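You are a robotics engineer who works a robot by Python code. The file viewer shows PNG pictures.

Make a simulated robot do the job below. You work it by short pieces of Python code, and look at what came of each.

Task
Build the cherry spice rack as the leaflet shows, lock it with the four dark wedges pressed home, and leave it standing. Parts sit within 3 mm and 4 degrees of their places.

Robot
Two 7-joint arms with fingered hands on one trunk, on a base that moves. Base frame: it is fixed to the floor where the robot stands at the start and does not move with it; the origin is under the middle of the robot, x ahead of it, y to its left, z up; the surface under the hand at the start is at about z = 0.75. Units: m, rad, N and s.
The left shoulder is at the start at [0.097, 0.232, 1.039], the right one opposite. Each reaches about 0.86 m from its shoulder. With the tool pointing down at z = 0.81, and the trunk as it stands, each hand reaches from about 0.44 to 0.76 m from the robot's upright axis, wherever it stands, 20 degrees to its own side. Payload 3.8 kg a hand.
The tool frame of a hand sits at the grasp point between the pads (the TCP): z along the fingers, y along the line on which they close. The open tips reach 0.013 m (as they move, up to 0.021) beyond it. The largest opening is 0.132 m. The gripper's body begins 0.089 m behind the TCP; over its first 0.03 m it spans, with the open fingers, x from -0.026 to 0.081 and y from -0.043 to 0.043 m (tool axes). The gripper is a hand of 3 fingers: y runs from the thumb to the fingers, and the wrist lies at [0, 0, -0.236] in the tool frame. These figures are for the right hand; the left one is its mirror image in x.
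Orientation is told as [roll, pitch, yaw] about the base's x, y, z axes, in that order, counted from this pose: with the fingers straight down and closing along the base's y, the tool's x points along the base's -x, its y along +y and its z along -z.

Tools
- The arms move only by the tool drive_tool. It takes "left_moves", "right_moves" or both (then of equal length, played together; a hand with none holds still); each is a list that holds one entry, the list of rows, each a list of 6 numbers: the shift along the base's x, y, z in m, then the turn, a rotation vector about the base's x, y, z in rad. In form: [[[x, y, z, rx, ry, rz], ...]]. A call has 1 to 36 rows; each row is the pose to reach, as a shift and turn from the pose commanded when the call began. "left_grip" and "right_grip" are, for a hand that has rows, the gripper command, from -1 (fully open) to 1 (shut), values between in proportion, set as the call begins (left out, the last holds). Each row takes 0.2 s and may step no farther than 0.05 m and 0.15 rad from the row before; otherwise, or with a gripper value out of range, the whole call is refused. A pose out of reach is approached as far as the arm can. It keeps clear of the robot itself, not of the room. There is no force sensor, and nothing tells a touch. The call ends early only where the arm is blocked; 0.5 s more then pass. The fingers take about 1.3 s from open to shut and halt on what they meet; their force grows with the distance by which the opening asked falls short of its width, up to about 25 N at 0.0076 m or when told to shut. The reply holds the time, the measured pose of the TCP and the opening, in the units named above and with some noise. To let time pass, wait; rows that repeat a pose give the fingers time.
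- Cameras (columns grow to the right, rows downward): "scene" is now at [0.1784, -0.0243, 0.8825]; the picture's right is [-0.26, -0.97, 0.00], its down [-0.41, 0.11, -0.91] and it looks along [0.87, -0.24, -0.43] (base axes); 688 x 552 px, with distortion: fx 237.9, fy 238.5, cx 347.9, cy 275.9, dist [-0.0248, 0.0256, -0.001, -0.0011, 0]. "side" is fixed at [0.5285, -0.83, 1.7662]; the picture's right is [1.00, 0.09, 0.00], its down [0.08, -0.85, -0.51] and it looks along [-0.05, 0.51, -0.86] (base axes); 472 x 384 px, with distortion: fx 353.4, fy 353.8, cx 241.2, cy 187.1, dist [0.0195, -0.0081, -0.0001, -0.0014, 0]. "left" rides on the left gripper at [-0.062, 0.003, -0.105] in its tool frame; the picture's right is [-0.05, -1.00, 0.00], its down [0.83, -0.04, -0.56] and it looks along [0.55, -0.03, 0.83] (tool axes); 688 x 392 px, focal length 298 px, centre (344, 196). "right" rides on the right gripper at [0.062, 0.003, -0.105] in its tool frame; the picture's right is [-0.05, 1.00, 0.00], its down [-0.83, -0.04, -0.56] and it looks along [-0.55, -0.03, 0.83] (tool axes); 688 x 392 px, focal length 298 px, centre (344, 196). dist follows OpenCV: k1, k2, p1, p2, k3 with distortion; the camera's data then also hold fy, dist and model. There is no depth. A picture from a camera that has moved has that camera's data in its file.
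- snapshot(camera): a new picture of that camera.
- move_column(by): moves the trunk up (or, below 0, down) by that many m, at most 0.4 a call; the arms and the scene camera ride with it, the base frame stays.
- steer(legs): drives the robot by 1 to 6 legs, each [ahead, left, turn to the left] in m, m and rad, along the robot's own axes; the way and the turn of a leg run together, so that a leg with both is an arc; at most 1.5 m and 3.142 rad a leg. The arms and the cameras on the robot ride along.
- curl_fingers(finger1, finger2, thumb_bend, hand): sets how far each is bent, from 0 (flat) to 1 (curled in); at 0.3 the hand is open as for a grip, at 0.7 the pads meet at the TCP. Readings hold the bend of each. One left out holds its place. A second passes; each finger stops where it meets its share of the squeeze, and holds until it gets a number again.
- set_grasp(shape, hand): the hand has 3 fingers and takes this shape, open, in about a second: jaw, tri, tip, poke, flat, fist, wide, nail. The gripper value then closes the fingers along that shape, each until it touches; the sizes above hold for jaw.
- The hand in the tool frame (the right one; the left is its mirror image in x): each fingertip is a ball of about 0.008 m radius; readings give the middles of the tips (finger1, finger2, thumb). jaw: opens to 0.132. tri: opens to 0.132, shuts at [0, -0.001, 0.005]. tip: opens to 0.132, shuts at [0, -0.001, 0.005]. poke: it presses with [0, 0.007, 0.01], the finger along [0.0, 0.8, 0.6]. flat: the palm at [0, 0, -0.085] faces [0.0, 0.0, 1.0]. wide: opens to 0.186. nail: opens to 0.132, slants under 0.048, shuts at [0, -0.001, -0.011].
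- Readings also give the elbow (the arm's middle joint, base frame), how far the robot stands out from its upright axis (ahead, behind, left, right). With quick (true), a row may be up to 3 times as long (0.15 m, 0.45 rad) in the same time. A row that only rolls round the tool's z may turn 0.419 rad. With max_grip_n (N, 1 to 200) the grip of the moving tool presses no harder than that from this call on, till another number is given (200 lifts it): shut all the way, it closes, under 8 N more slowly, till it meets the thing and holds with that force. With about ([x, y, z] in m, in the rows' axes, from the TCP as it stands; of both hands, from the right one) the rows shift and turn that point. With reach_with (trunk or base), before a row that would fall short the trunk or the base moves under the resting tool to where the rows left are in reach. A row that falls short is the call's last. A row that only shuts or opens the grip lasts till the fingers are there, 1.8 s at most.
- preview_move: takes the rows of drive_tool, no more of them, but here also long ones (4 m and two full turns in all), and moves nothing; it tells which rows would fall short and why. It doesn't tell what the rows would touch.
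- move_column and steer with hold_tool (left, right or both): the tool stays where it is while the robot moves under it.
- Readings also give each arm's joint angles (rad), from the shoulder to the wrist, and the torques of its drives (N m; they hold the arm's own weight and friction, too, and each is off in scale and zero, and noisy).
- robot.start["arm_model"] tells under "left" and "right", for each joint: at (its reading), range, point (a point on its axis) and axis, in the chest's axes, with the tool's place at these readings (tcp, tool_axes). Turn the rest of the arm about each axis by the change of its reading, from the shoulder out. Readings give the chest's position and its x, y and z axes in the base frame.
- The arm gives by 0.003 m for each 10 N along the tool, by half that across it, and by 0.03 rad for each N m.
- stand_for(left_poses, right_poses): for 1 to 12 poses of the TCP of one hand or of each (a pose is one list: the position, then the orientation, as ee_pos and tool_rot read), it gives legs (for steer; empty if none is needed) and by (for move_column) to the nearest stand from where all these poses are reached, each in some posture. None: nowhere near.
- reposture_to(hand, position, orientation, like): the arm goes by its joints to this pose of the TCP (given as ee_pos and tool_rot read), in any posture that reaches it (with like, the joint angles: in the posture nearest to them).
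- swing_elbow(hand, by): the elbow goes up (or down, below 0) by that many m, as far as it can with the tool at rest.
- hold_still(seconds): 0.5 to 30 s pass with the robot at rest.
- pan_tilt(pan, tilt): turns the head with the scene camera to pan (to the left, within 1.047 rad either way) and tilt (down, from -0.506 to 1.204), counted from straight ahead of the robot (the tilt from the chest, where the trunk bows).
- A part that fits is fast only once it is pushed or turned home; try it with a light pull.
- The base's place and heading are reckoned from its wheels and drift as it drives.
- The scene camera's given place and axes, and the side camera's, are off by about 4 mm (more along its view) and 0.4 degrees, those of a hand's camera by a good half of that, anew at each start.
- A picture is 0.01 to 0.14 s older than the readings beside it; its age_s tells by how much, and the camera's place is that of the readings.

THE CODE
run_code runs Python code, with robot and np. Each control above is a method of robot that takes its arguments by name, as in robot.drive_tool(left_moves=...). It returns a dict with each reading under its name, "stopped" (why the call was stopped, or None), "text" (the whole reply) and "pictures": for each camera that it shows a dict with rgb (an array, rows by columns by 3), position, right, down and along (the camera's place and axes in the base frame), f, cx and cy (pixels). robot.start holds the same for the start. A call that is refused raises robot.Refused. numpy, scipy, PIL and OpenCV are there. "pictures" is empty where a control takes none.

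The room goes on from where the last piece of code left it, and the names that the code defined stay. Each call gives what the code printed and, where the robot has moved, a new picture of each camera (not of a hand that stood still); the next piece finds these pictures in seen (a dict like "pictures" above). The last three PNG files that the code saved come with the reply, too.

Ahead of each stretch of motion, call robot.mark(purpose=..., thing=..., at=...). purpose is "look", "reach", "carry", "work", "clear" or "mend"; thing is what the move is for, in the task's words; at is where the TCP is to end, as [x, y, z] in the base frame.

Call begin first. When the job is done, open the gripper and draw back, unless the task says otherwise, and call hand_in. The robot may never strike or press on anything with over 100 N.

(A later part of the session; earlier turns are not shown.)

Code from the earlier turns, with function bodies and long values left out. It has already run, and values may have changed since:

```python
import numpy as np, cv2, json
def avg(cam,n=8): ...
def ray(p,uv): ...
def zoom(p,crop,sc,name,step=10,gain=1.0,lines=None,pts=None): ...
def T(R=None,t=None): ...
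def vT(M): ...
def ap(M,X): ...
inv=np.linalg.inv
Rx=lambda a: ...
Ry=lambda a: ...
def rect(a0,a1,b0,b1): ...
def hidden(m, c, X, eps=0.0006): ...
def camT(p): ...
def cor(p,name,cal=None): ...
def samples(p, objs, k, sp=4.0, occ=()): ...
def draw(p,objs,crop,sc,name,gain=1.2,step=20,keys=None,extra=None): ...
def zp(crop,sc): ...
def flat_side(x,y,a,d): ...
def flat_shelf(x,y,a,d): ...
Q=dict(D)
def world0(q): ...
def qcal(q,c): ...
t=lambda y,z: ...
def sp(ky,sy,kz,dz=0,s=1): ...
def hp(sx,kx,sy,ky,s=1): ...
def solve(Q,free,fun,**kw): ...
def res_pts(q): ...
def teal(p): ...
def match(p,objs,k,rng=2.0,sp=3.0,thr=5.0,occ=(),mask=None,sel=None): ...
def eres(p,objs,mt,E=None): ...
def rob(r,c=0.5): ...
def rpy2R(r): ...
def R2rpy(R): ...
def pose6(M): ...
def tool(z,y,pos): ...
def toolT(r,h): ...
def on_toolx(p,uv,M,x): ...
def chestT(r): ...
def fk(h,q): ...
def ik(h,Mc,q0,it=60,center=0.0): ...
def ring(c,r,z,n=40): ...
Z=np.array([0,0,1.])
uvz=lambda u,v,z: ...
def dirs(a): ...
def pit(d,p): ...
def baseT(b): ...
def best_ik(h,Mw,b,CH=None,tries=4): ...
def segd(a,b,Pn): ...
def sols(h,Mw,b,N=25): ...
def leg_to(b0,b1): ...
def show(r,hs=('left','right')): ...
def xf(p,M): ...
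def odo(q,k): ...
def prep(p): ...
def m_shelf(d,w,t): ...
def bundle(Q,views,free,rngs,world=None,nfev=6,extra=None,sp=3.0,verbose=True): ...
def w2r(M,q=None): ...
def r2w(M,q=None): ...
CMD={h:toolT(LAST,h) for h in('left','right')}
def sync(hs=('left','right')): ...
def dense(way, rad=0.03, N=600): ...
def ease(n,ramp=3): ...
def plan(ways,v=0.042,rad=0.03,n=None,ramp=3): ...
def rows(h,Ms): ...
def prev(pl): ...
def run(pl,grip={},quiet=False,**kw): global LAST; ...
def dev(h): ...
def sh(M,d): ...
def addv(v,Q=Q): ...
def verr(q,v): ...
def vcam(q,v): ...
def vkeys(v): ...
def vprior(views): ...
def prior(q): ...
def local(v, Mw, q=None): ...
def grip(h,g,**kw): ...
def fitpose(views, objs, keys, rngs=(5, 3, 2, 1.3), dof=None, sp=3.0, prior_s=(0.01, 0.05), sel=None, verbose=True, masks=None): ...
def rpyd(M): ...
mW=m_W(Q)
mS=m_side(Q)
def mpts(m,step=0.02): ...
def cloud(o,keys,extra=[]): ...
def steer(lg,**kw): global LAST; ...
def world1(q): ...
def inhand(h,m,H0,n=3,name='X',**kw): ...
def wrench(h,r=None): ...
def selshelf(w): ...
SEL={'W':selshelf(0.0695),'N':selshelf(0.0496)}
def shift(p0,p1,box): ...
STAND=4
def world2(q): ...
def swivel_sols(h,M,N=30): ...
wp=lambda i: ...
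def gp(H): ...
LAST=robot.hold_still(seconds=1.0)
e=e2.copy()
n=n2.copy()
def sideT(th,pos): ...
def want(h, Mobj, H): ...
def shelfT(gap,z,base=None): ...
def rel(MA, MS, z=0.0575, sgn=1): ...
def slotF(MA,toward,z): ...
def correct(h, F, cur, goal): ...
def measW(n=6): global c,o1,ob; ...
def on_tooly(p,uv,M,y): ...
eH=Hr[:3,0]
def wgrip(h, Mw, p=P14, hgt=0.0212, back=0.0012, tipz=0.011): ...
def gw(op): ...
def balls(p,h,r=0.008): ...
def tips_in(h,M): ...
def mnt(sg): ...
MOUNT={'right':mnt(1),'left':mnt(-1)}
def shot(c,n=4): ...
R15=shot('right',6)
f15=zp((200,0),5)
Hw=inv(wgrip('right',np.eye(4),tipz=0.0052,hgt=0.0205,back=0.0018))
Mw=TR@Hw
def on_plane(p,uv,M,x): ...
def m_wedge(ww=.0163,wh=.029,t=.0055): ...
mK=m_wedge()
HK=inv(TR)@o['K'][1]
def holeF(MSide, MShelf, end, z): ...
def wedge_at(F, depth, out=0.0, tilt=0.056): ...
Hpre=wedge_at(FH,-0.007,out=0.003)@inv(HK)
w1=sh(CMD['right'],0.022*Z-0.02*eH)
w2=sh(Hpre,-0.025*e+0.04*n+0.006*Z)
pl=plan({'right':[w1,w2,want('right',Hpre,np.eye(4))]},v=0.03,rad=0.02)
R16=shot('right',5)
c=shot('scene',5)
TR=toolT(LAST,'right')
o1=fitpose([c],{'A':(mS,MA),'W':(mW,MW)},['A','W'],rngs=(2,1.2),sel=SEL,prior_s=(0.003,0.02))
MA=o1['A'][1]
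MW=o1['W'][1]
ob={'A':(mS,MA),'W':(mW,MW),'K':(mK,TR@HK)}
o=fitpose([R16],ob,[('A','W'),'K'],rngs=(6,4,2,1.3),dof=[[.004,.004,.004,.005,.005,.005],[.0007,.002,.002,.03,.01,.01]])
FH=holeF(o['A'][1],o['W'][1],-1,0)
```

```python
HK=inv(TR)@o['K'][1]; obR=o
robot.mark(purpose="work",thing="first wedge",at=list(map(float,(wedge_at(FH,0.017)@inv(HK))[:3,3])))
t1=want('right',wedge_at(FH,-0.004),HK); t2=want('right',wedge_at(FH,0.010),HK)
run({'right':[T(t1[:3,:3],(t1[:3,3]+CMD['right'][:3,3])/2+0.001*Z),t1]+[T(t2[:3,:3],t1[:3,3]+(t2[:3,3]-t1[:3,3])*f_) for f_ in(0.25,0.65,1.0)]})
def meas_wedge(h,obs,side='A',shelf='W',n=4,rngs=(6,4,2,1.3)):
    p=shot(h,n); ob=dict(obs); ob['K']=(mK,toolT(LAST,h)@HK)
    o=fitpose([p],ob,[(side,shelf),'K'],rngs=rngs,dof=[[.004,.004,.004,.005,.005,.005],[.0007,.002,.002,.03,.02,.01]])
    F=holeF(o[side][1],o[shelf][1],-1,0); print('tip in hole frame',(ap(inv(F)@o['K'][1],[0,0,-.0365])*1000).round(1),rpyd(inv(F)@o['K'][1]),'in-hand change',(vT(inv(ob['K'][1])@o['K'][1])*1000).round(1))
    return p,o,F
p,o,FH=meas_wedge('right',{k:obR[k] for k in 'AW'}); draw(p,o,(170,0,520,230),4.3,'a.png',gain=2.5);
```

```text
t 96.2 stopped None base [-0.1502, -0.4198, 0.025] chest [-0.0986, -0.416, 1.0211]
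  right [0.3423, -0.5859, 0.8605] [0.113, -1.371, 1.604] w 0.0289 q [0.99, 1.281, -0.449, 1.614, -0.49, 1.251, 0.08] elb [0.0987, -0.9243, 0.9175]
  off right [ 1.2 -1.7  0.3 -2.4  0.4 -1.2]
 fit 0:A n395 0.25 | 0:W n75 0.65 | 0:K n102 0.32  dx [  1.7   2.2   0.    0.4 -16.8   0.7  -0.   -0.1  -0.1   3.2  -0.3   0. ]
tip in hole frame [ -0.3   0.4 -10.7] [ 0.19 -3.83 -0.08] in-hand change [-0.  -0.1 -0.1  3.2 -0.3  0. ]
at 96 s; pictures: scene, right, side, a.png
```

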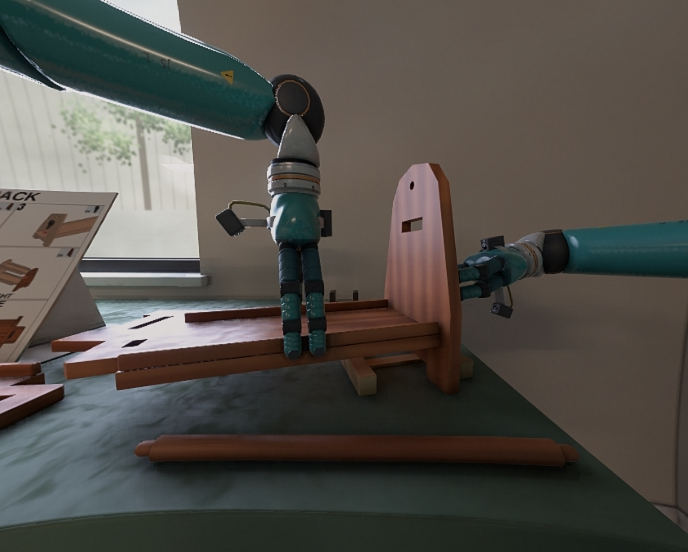

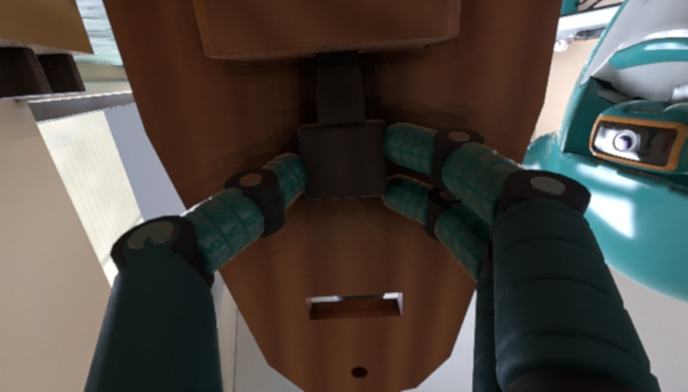

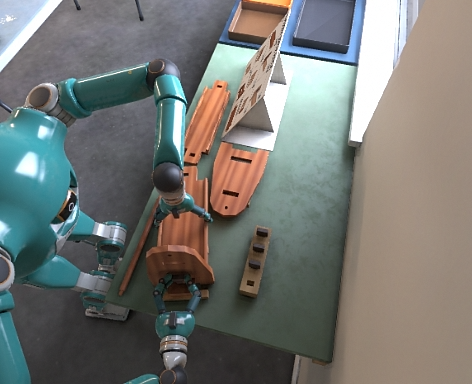

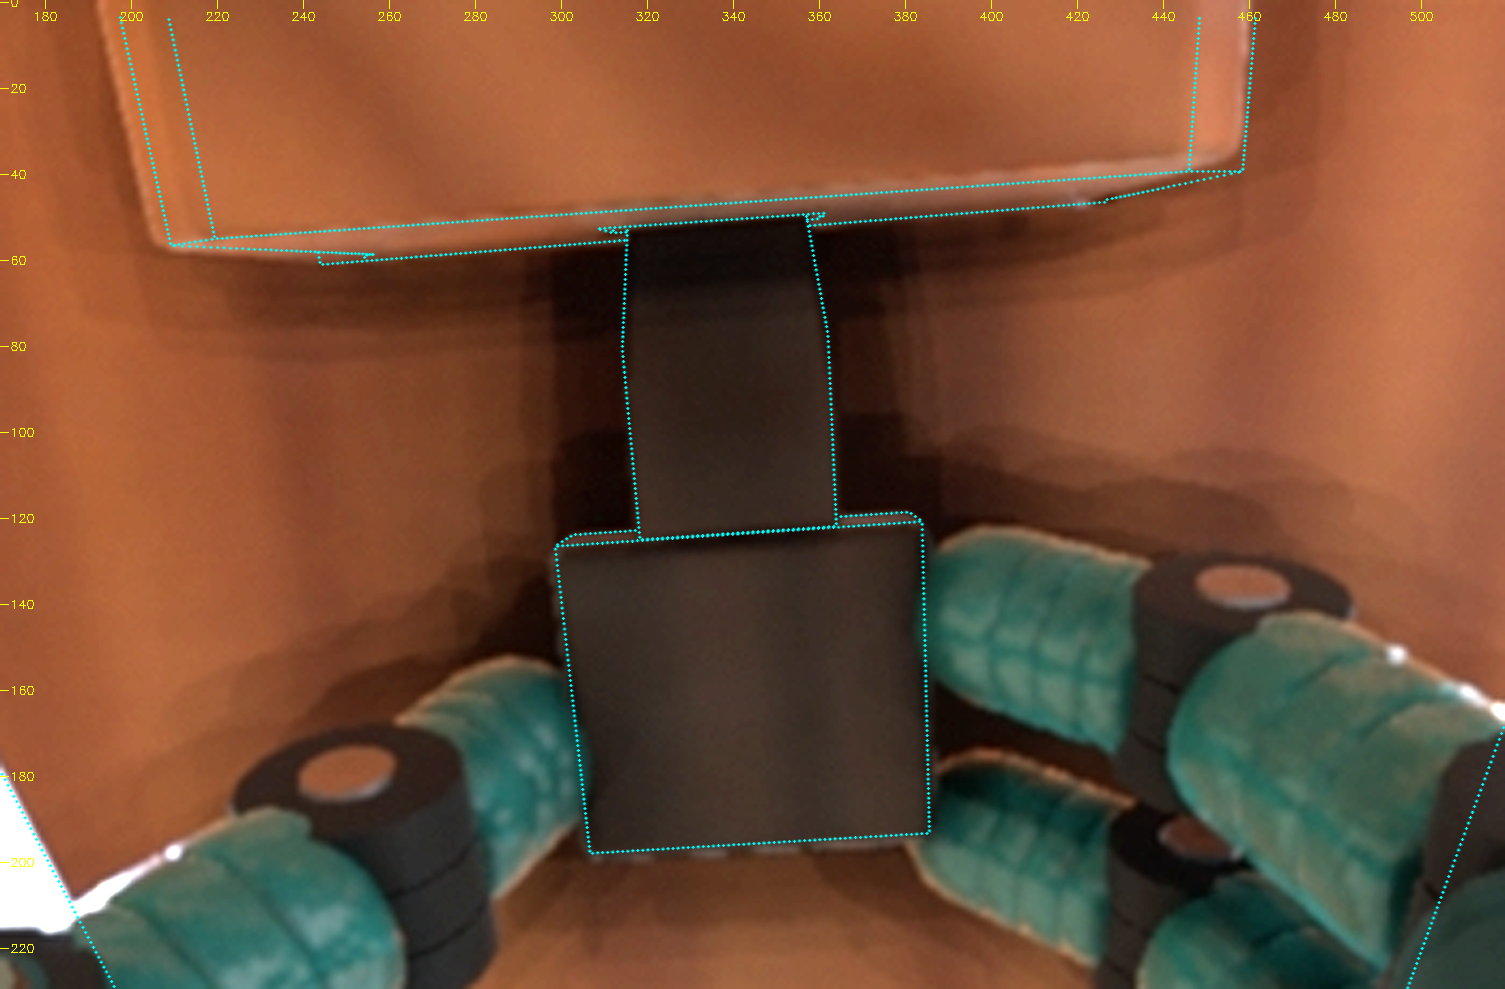

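```python
obR=o; c0=CMD['right']
run(plan({'right':[sh(c0,-0.010*Z-0.0005*e)]},n=3))
p,o,FH=meas_wedge('right',{k:obR[k] for k in 'AW'}); obR=o
dep=-ap(inv(FH)@o['K'][1],[0,0,-.0365])[2]
if dep>0.015:
    c0=CMD['right']; run({'right':[c0,c0,sh(c0,-0.004*e),sh(c0,-0.012*e+0.002*Z)]},grip={'right':gw(0.052)})
    p=shot('right',4); draw(p,{k:obR[k] for k in 'AW'},(170,0,520,230),4.3,'a.png',gain=2.5)
```

```text
t 97.0 stopped None base [-0.1502, -0.4198, 0.025] chest [-0.0986, -0.416, 1.0211]
  right [0.3431, -0.5846, 0.8508] [0.113, -1.371, 1.605] w 0.0289 q [0.983, 1.267, -0.456, 1.602, -0.499, 1.255, 0.063] elb [0.0972, -0.9255, 0.9099]
  off right [ 1.9  0.1  0.6 -2.4  0.4 -0.2]
 fit 0:A n323 0.15 | 0:W n150 0.60 | 0:K n75 0.34  dx [-0.5  0.7 -0.1  0.3 -4.8  2.7  0.  -0.1 -0.   3.2 -0.3  0. ]
tip in hole frame [  0.3   0.2 -20.2] [ 0.2  -4.1  -0.18] in-hand change [ 0.  -0.1 -0.   3.2 -0.3  0. ]
t 99.1 stopped None base [-0.1502, -0.4198, 0.025] chest [-0.0986, -0.416, 1.0211]
  right [0.344, -0.5971, 0.8525] [0.111, -1.371, 1.609] w 0.0517 q [0.976, 1.281, -0.443, 1.58, -0.487, 1.285, 0.052] elb [0.0945, -0.926, 0.9141]
  off right [ 1.2 -0.5  0.3 -2.4  0.   1.8]
at 99 s; pictures: scene, right, side, a.png
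```

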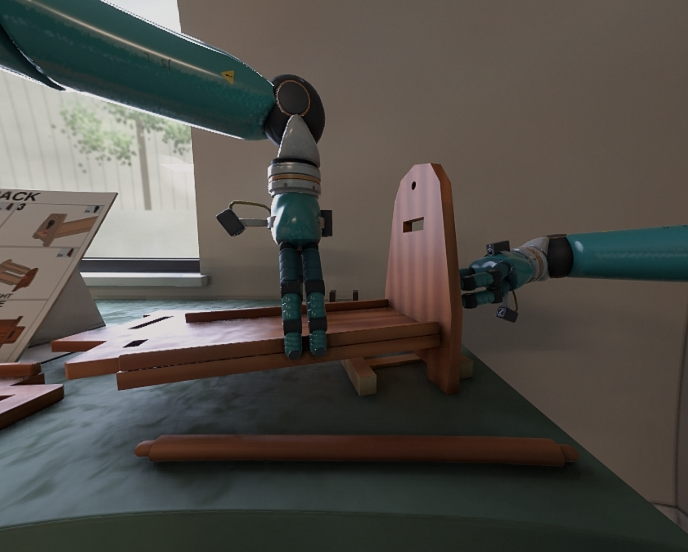

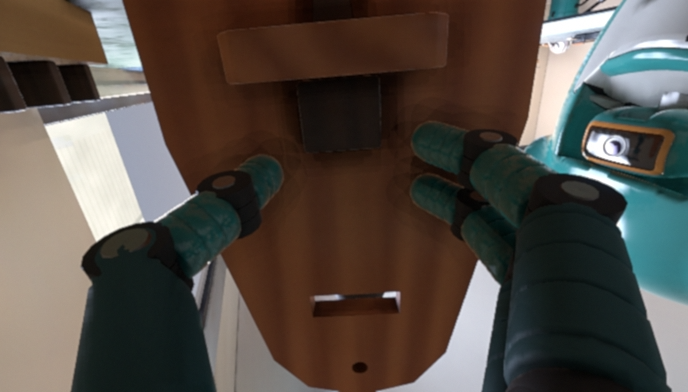

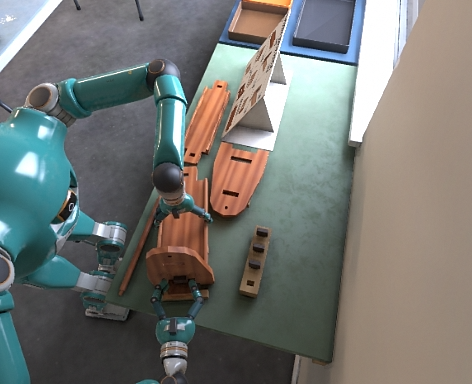

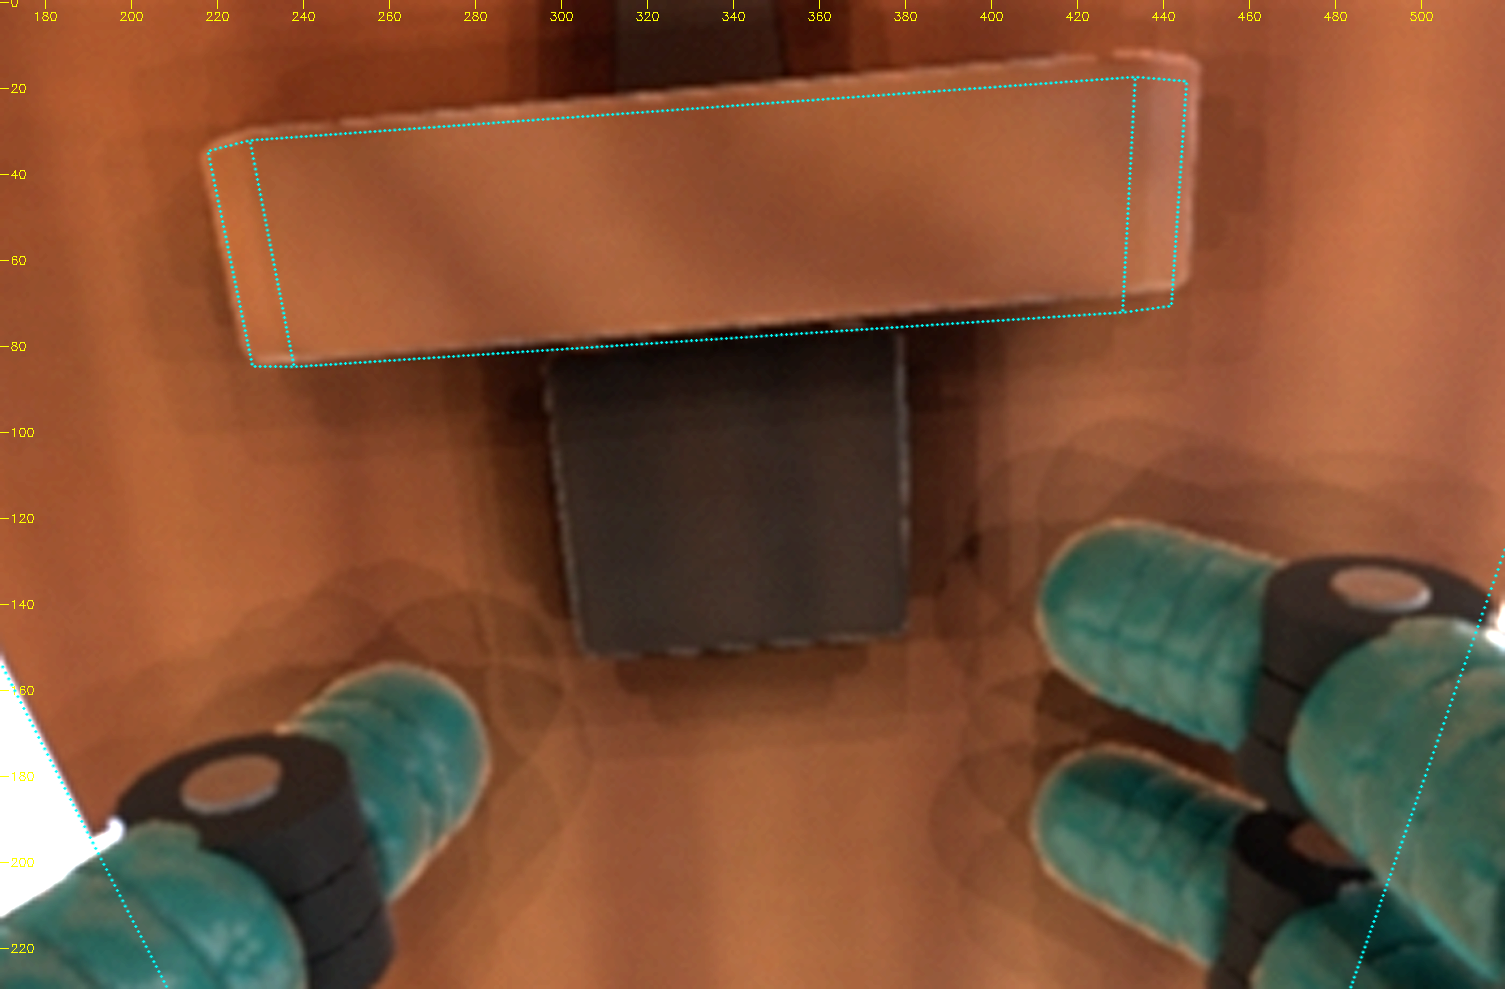

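```python
def seat(p,obs,side='A',shelf='W',d0=0.033,name='a.png',crop=(170,0,520,230)):
    ob=fitpose([p],obs,[side,shelf],rngs=(8,5,3,1.5),dof=[[.004,.004,.004,.01,.02,.01],[.003,.004,.004,.02,.004,.004]])
    F=holeF(ob[side][1],ob[shelf][1],-1,0); best=None
    for d in d0 if isinstance(d0,(list,tuple)) else [d0]:
        ob['K']=(mK,wedge_at(F,d,tilt=0))
        o=fitpose([p],ob,['K'],rngs=(8,5,3,1.5),dof=[[.0007,.002,.01,.03,.005,.005]])
        print('head above tenon',((inv(F)@o['K'][1])[:3,3]*1000).round(1),rpyd(inv(F)@o['K'][1]))
    draw(p,o,crop,4.3,name,gain=2.5); return o,F
o,FH=seat(p,{k:obR[k] for k in 'AW'})
c=shot('scene',5); o1=fitpose([c],{'A':(mS,MA),'W':(mW,MW)},['A','W'],rngs=(3,2,1.2),sel=SEL,prior_s=(0.003,0.02)); MA=o1['A'][1]; MW=o1['W'][1]; print(rel(MA,MW),MA[:3,2],MW[:3,0])
```

```text
fit 0:A n367 0.13 | 0:W n181 0.24  dx [  0.6  -1.3   0.1  -0.9  11.7  -0.1  -2.6   0.3  -0.8 -13.4  -0.1  -0. ]
 fit 0:K n96 0.25  dx [-0.   0.6 -2.1 -4.3  0.1 -0. ]
head above tenon [-0.   0.6  1.4] [-0.25  0.   -0.  ]
 fit 0:A n258 0.18 | 0:W n545 0.28  dx [ 0.2 -0.3 -0.  -2.5 -5.9 -1.1 -0.2 -0.2  0.1 -1.4 -1.3 -0.2]
[-55.1   0.4   0.1   6.1  18.3   2.1] [ 0.0054 -0.0077  1.    ] [-0.1417  0.9899 -0.0098]
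at 99 s; pictures: a.png
```

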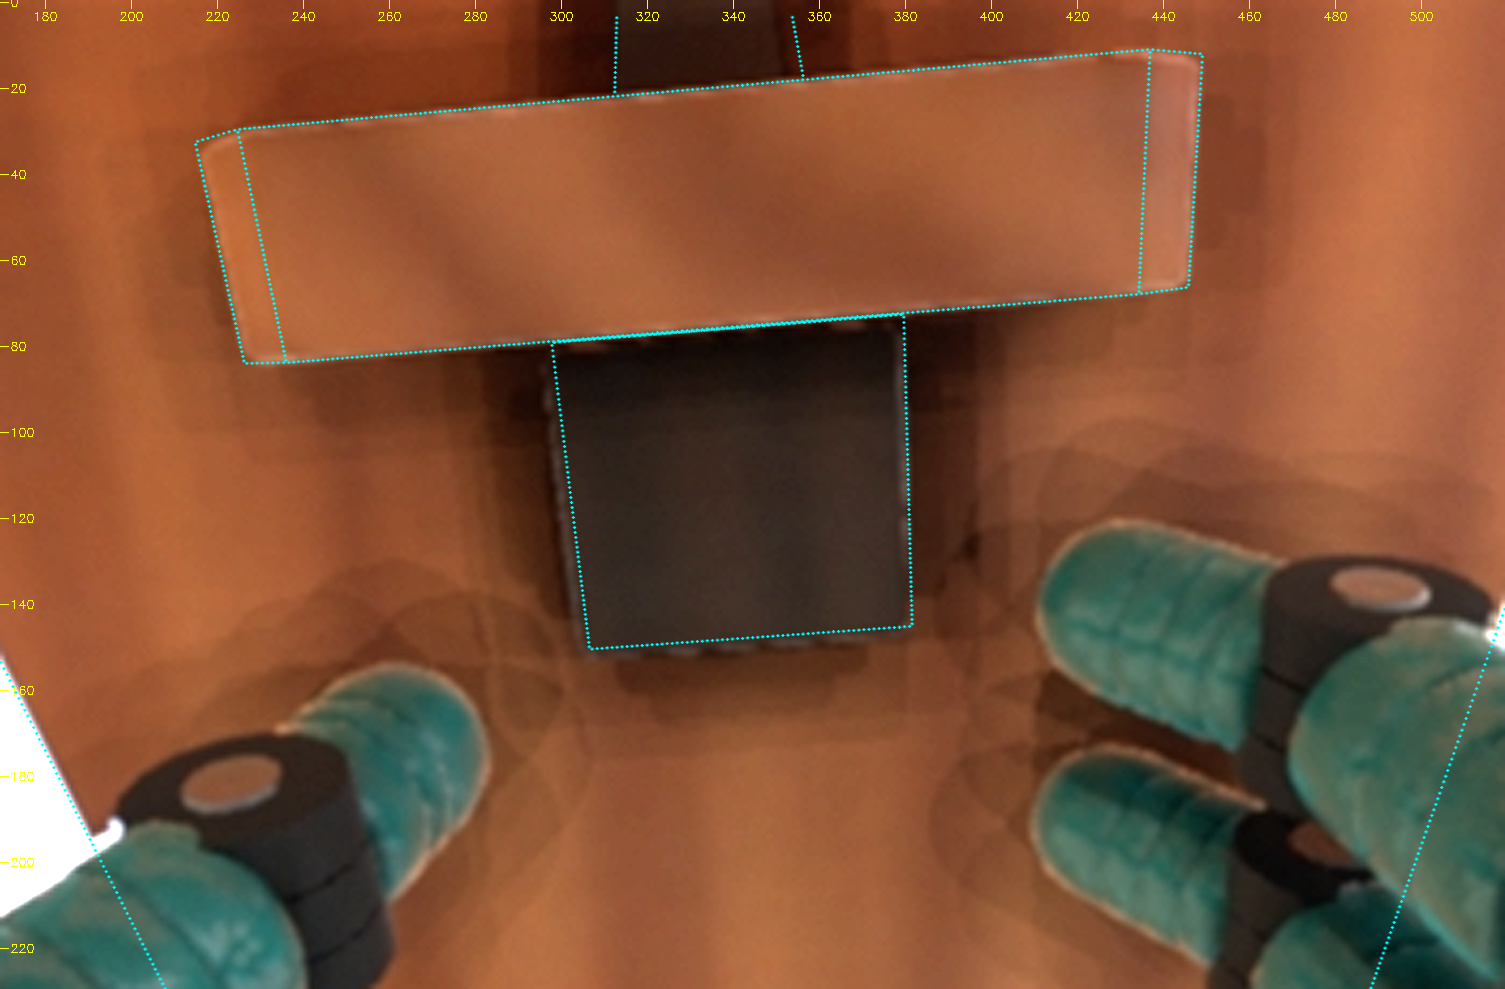

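```python
obR=o; Ktop=(inv(FH)@o['K'][1])[2,3]+0.029
robot.mark(purpose="work",thing="first wedge",at=list(map(float,ap(FH,[-0.007,0,0.038]))))
run(plan({'right':[sh(CMD['right'],0.014*Z-0.003*e)]},n=2))
LAST=robot.set_grasp(shape='poke',hand='right'); print(LAST['right_fingertips'],LAST['right_bend'],LAST['right_joint torques'])
print(tips_in('right',FH))
```

```text
t 100.1 stopped None base [-0.1502, -0.4198, 0.025] chest [-0.0986, -0.4161, 1.0211]
  right [0.3447, -0.6006, 0.8674] [0.112, -1.372, 1.605] w 0.0512 q [0.988, 1.299, -0.433, 1.585, -0.475, 1.292, 0.075] elb [0.0987, -0.9271, 0.9235]
  off right [ 1.5 -1.   1.2 -1.4  0.2 -1.2]
[[0.012, 0.016, -0.018], [-0.0124, 0.0135, -0.0189], [-0.0001, 0.0278, -0.0136]] [0.73, 0.74, 1.0] [10.23, 11.84, 5.52, 1.77, 0.85, 0.04, 0.0]
[[-43.1  16.6  46.3]
 [-39.1  13.6  70.3]
 [-36.3  28.2  57.5]]
at 102 s; pictures: scene, right, side
```

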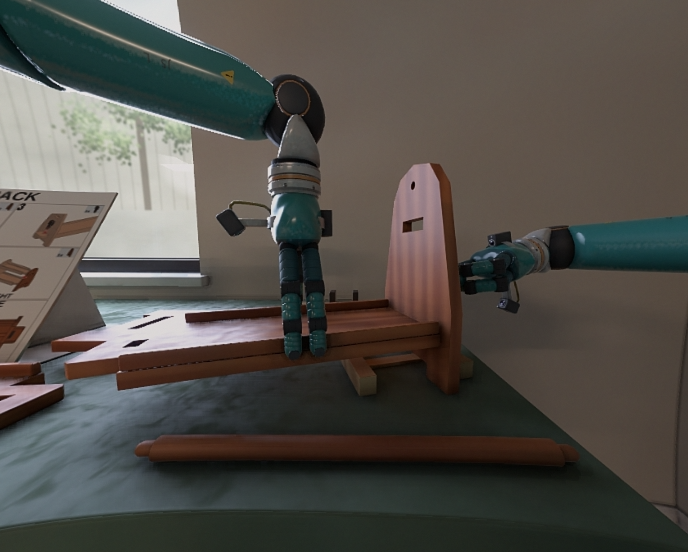

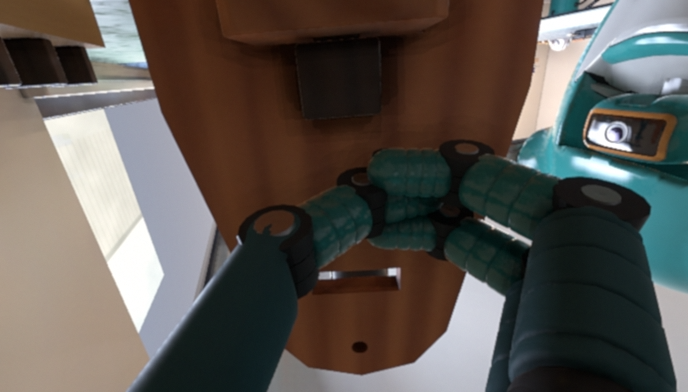

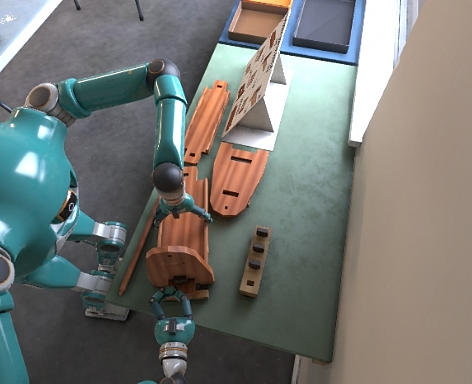

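```python
LAST=robot.curl_fingers(finger1=0.12,finger2=0.12,thumb_bend=0.62,hand='right'); print(LAST['right_fingertips'],LAST['right_bend'],LAST['stopped'])
print([l for l in LAST['text'].split('\n') if not l.startswith(('left_','right_'))])
```

```text
[[0.0116, 0.0162, -0.0171], [-0.0126, 0.0144, -0.0179], [-0.0009, 0.0251, -0.0164]] [0.72, 0.73, 1.0] None
['time_s: 102.8', 'trunk travel left (down, up): [-0.32, 0.162]', 'robot x, y, heading: [-0.1502, -0.4198, 0.025]', 'stands out: [0.562, 0.285, 0.354, 0.588]', 'chest position: [-0.0986, -0.4161, 1.0211]', 'chest axes: [[0.8544, 0.0208, -0.5191], [-0.0244, 0.9997, 0.0], [0.519, 0.0127, 0.8547]]', 'head pan, tilt: [-0.15, 0.099]']
at 103 s; pictures: scene, side
```

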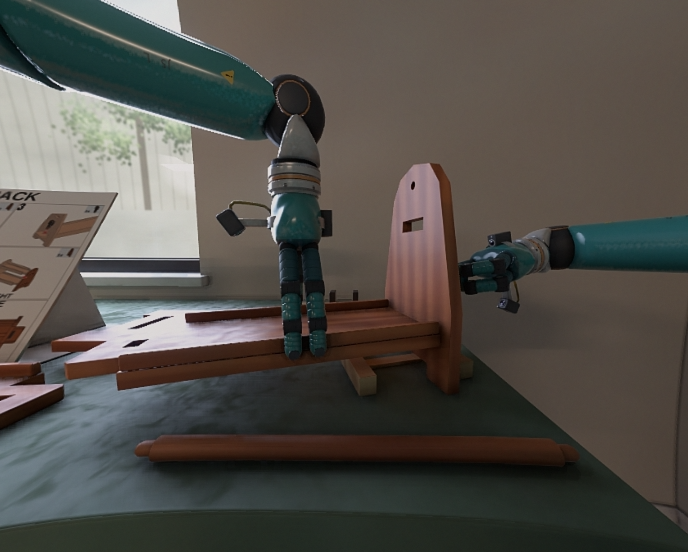

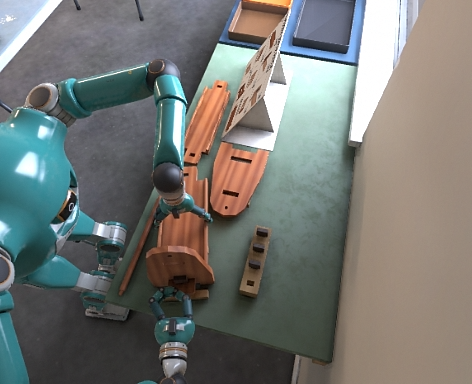

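```python
import inspect
pr=shot('right',3); ps=shot('side',3); pc=shot('scene',3)
zoom(pr,(0,0,688,392),1.6,'a.png',step=0,gain=1.8); zoom(ps,(0,0,472,384),2.2,'b.png',step=0); zoom(pc,(0,0,688,552),1.5,'c.png',step=0)
```

```text
at 103 s; pictures: a.png, b.png, c.png
```

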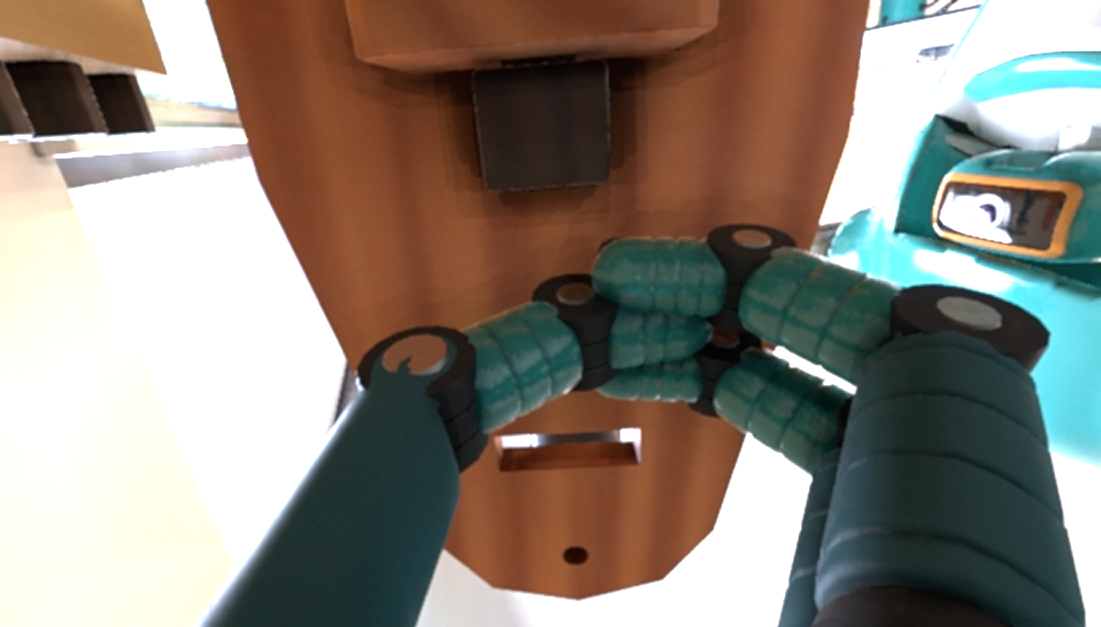

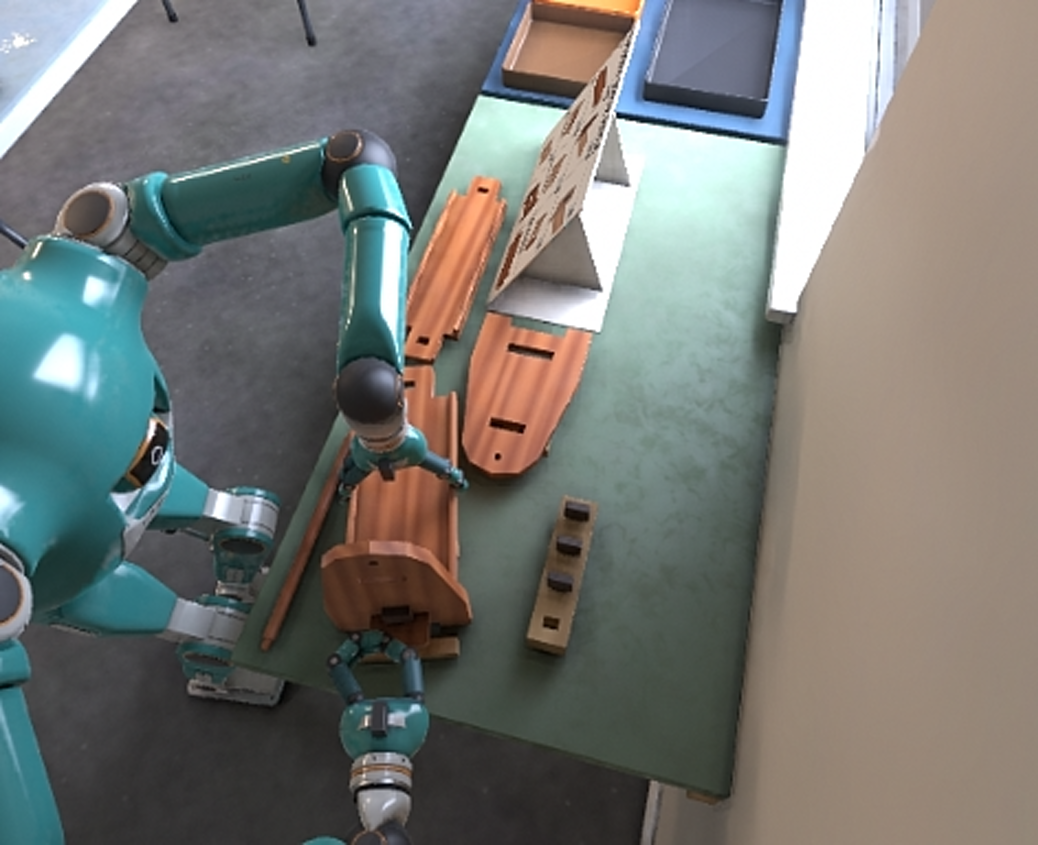

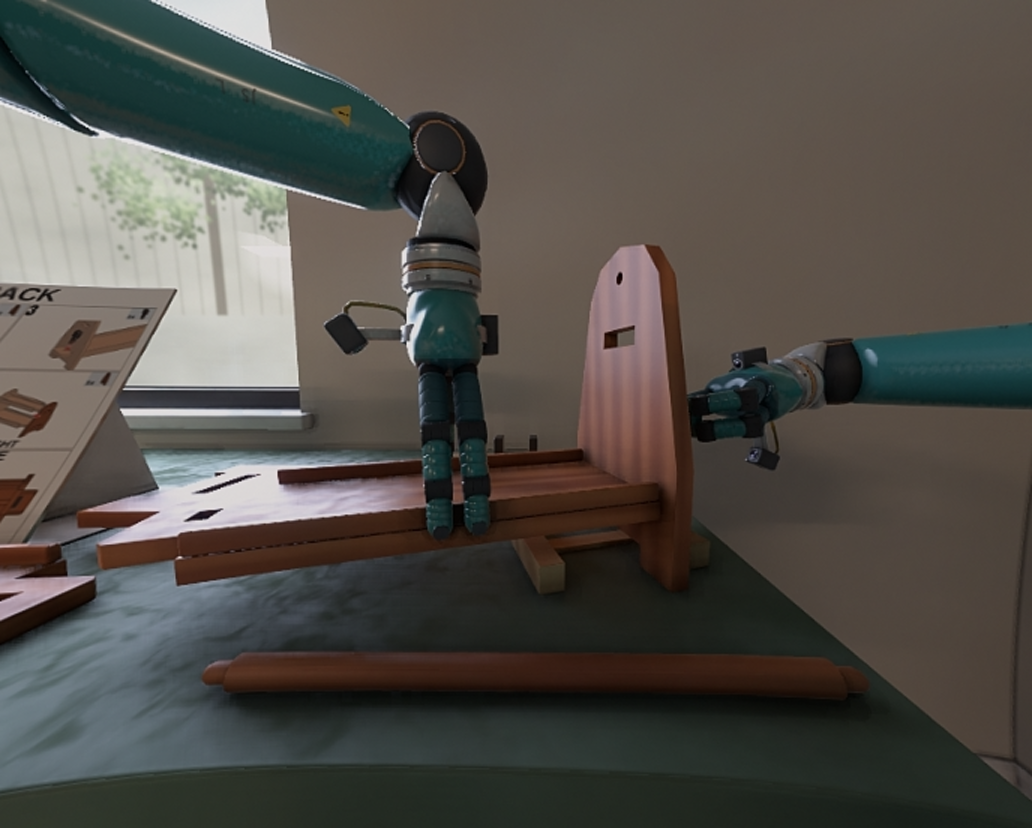

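```python
robot.mark(purpose='mend',thing='tangled right fingers',at=[float(x) for x in CMD['right'][:3,3]])
LAST=robot.set_grasp(shape='jaw',hand='right')
show(LAST); print(LAST['right_fingertips'],LAST['right_bend'],LAST['right_shape'])
```

```text
t 103.7 stopped None base [-0.1502, -0.4198, 0.025] chest [-0.0986, -0.4161, 1.0211]
  left [0.317, -0.4043, 0.8222] [-0.017, 0.014, 1.706] w 0.1352 q [2.262, 0.789, -1.508, 1.803, -1.391, 1.401, 1.597] elb [0.2543, -0.1111, 1.0974]
  right [0.3448, -0.6006, 0.8675] [0.112, -1.372, 1.607] w 0.1315 q [0.988, 1.299, -0.433, 1.585, -0.475, 1.292, 0.075] elb [0.0987, -0.9271, 0.9235]
[[0.0115, 0.073, 0.005], [-0.012, 0.0739, 0.0055], [0.0006, -0.0738, 0.0046]] [0.31, 0.31, 0.31] jaw
at 104 s; pictures: scene, right, side
```

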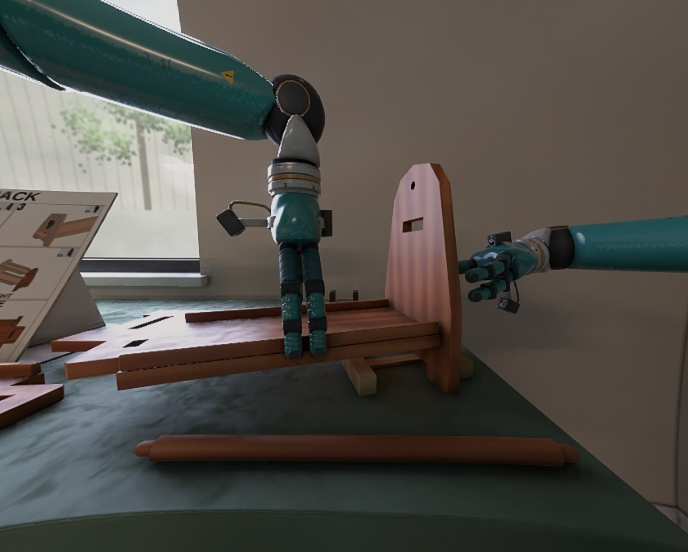

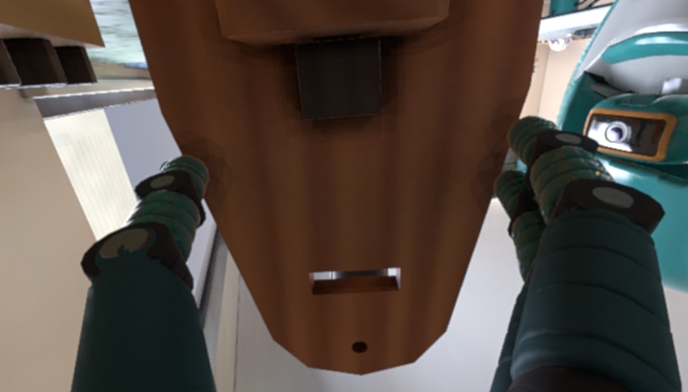

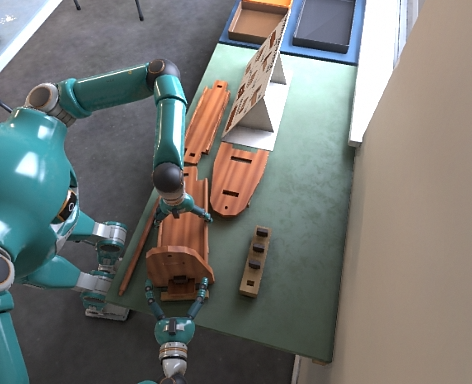

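```python
pr=shot('right',5)
o,F=seat(pr,{k:obR[k] for k in ('A','W')},d0=0.035)
print(np.round(F,4)); print(inv(F)@o['A'][1]@np.array([0.0075,0,0.08,1]),inv(F)@o['A'][1]@np.array([-0.0075,0,0.08,1]))
print(mK if not isinstance(mK,dict) else mK.keys())
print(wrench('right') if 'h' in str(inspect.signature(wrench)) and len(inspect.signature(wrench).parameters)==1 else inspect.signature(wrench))
```

```text
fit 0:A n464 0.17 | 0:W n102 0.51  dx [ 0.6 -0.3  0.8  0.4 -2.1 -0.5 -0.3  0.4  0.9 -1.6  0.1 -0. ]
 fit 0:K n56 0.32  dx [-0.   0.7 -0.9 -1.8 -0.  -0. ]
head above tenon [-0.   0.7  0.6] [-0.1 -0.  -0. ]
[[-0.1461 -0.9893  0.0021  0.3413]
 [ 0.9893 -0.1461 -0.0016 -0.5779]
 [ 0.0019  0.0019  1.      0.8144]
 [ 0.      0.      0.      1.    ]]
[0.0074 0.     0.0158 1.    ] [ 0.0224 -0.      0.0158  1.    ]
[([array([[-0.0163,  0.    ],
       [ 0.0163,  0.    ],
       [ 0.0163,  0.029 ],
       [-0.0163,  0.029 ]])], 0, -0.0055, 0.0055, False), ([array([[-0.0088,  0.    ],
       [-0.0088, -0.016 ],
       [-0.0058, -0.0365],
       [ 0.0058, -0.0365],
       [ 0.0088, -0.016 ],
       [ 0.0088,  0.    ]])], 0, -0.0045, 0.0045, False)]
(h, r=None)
at 104 s; pictures: a.png
```

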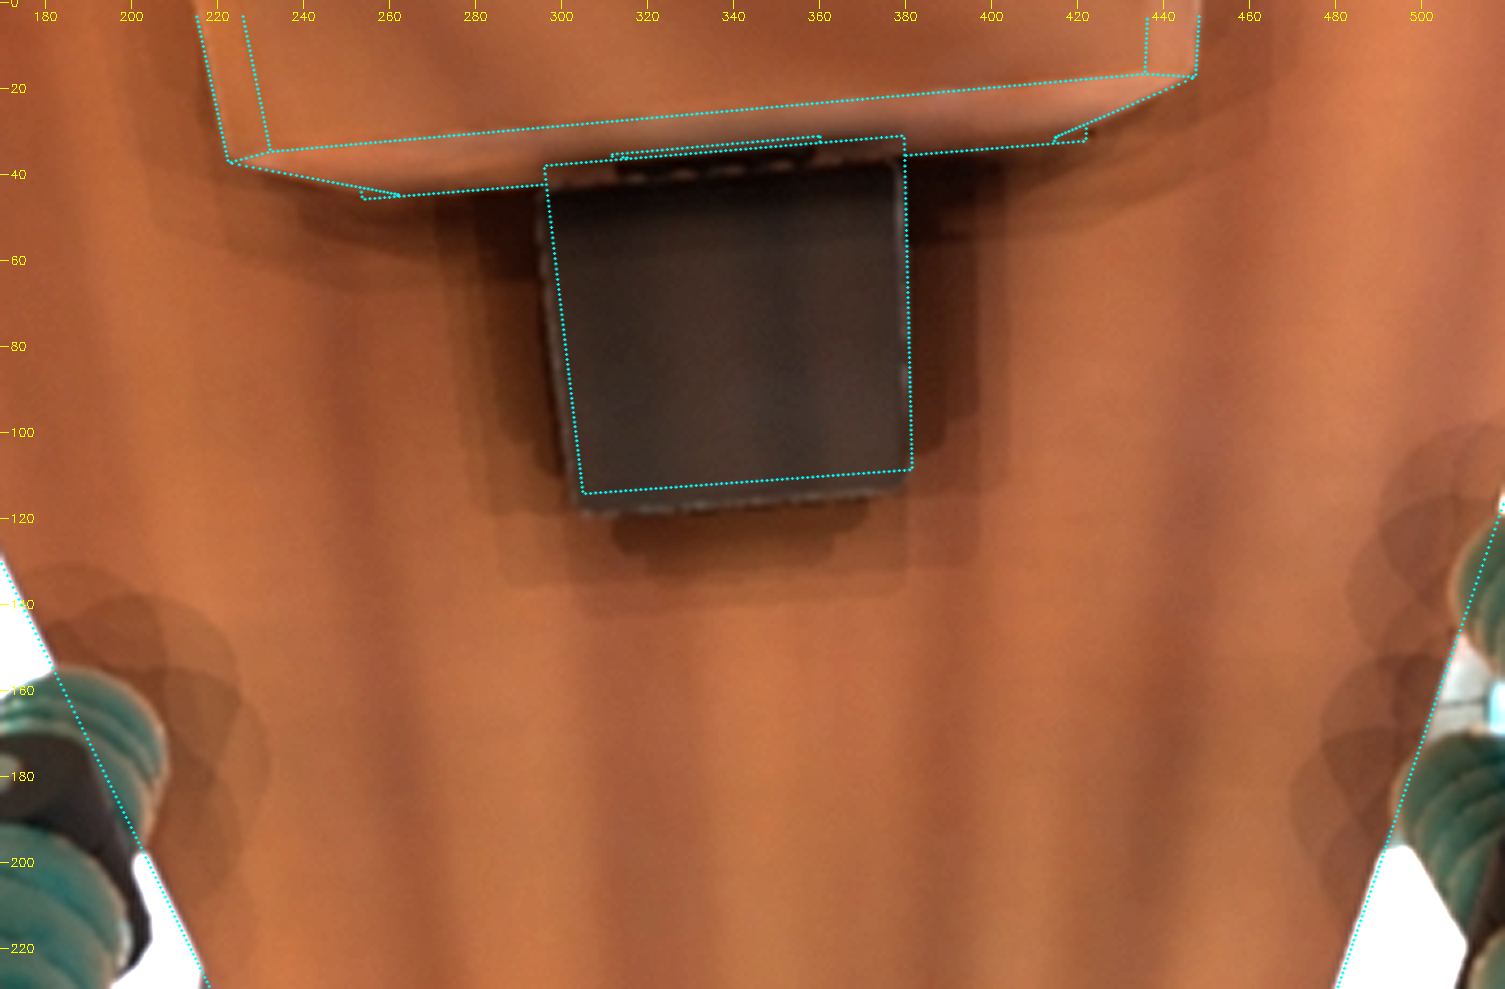

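```python
FH=F.copy()
def presspose(h,F,ball,p=0.0):
    # ball: place of the lower fingertip's middle in the hole frame
    d=F[:3,0]; up=F[:3,2]; z_=np.cos(p)*d-np.sin(p)*up; y_=np.cross(up,d)*(1 if h=='right' else -1)
    M=tool(z_,y_,[0,0,0]); tp=np.array([0.012 if h=='right' else -0.012,0.008,0.005])
    M[:3,3]=ap(F,ball)-M[:3,:3]@tp; return M
P0=presspose('right',FH,[-0.0035,0.001,0.0445])
print(pose6(P0),dev('right'))
pl=plan({'right':[P0]},n=8); prev(pl)
tq0=np.array(LAST['right_joint torques'])
robot.mark(purpose='reach',thing='first wedge',at=[float(x) for x in P0[:3,3]])
run(pl,grip={'right':1},max_grip_n=200)
pr=shot('right',5)
o,F=seat(pr,{k:o[k] for k in ('A','W')},d0=0.034)
print(tips_in('right',F)); print(LAST['right_fingertips'],LAST['right_joint torques'])
```

```text
[0.3496122178035745, -0.5853614884016052, 0.8708747892762275, 2.3731583706038424, -1.5681143467321386, -0.6557555623398416] [ 1.6 -1.   1.3 -1.4  0.2  0.8]
8 rows: every row is in reach
right fingertips at the last pose, as now bent (base frame): [[0.277, -0.591, 0.859], [0.277, -0.591, 0.883], [0.421, -0.57, 0.871]]
t 105.8 stopped None base [-0.1502, -0.4198, 0.025] chest [-0.0986, -0.4161, 1.0211]
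  right [0.3502, -0.5859, 0.8713] [1.228, -1.568, 0.49] w 0.0875 q [0.956, 1.173, -0.4, 1.52, -0.389, 1.316, -0.01] elb [0.0985, -0.9113, 0.8853]
  off right [ 0.6 -0.5  0.4 -3.   0.3  0.6]
 fit 0:A n328 0.13 | 0:W n105 0.18  dx [-0.3 -0.1  1.7 -0.8 -6.9 -2.4  0.9  0.  -0.   0.3  0.  -0. ]
 fit 0:K n79 0.40  dx [-0.   0.5 -0.   0.5 -0.   0. ]
head above tenon [-0.   0.5  2.5] [ 0.03 -0.    0.  ]
[[ -4.9  42.7  45.1]
 [ -5.   40.1  69.5]
 [ -6.  -61.7  56.9]]
[[0.0118, 0.0502, 0.0055], [-0.0126, 0.0476, 0.0055], [0.0, -0.0542, 0.0044]] [10.19, 11.51, 5.34, 2.29, 0.84, 0.09, 0.02]
at 106 s; pictures: scene, right, side, a.png
```

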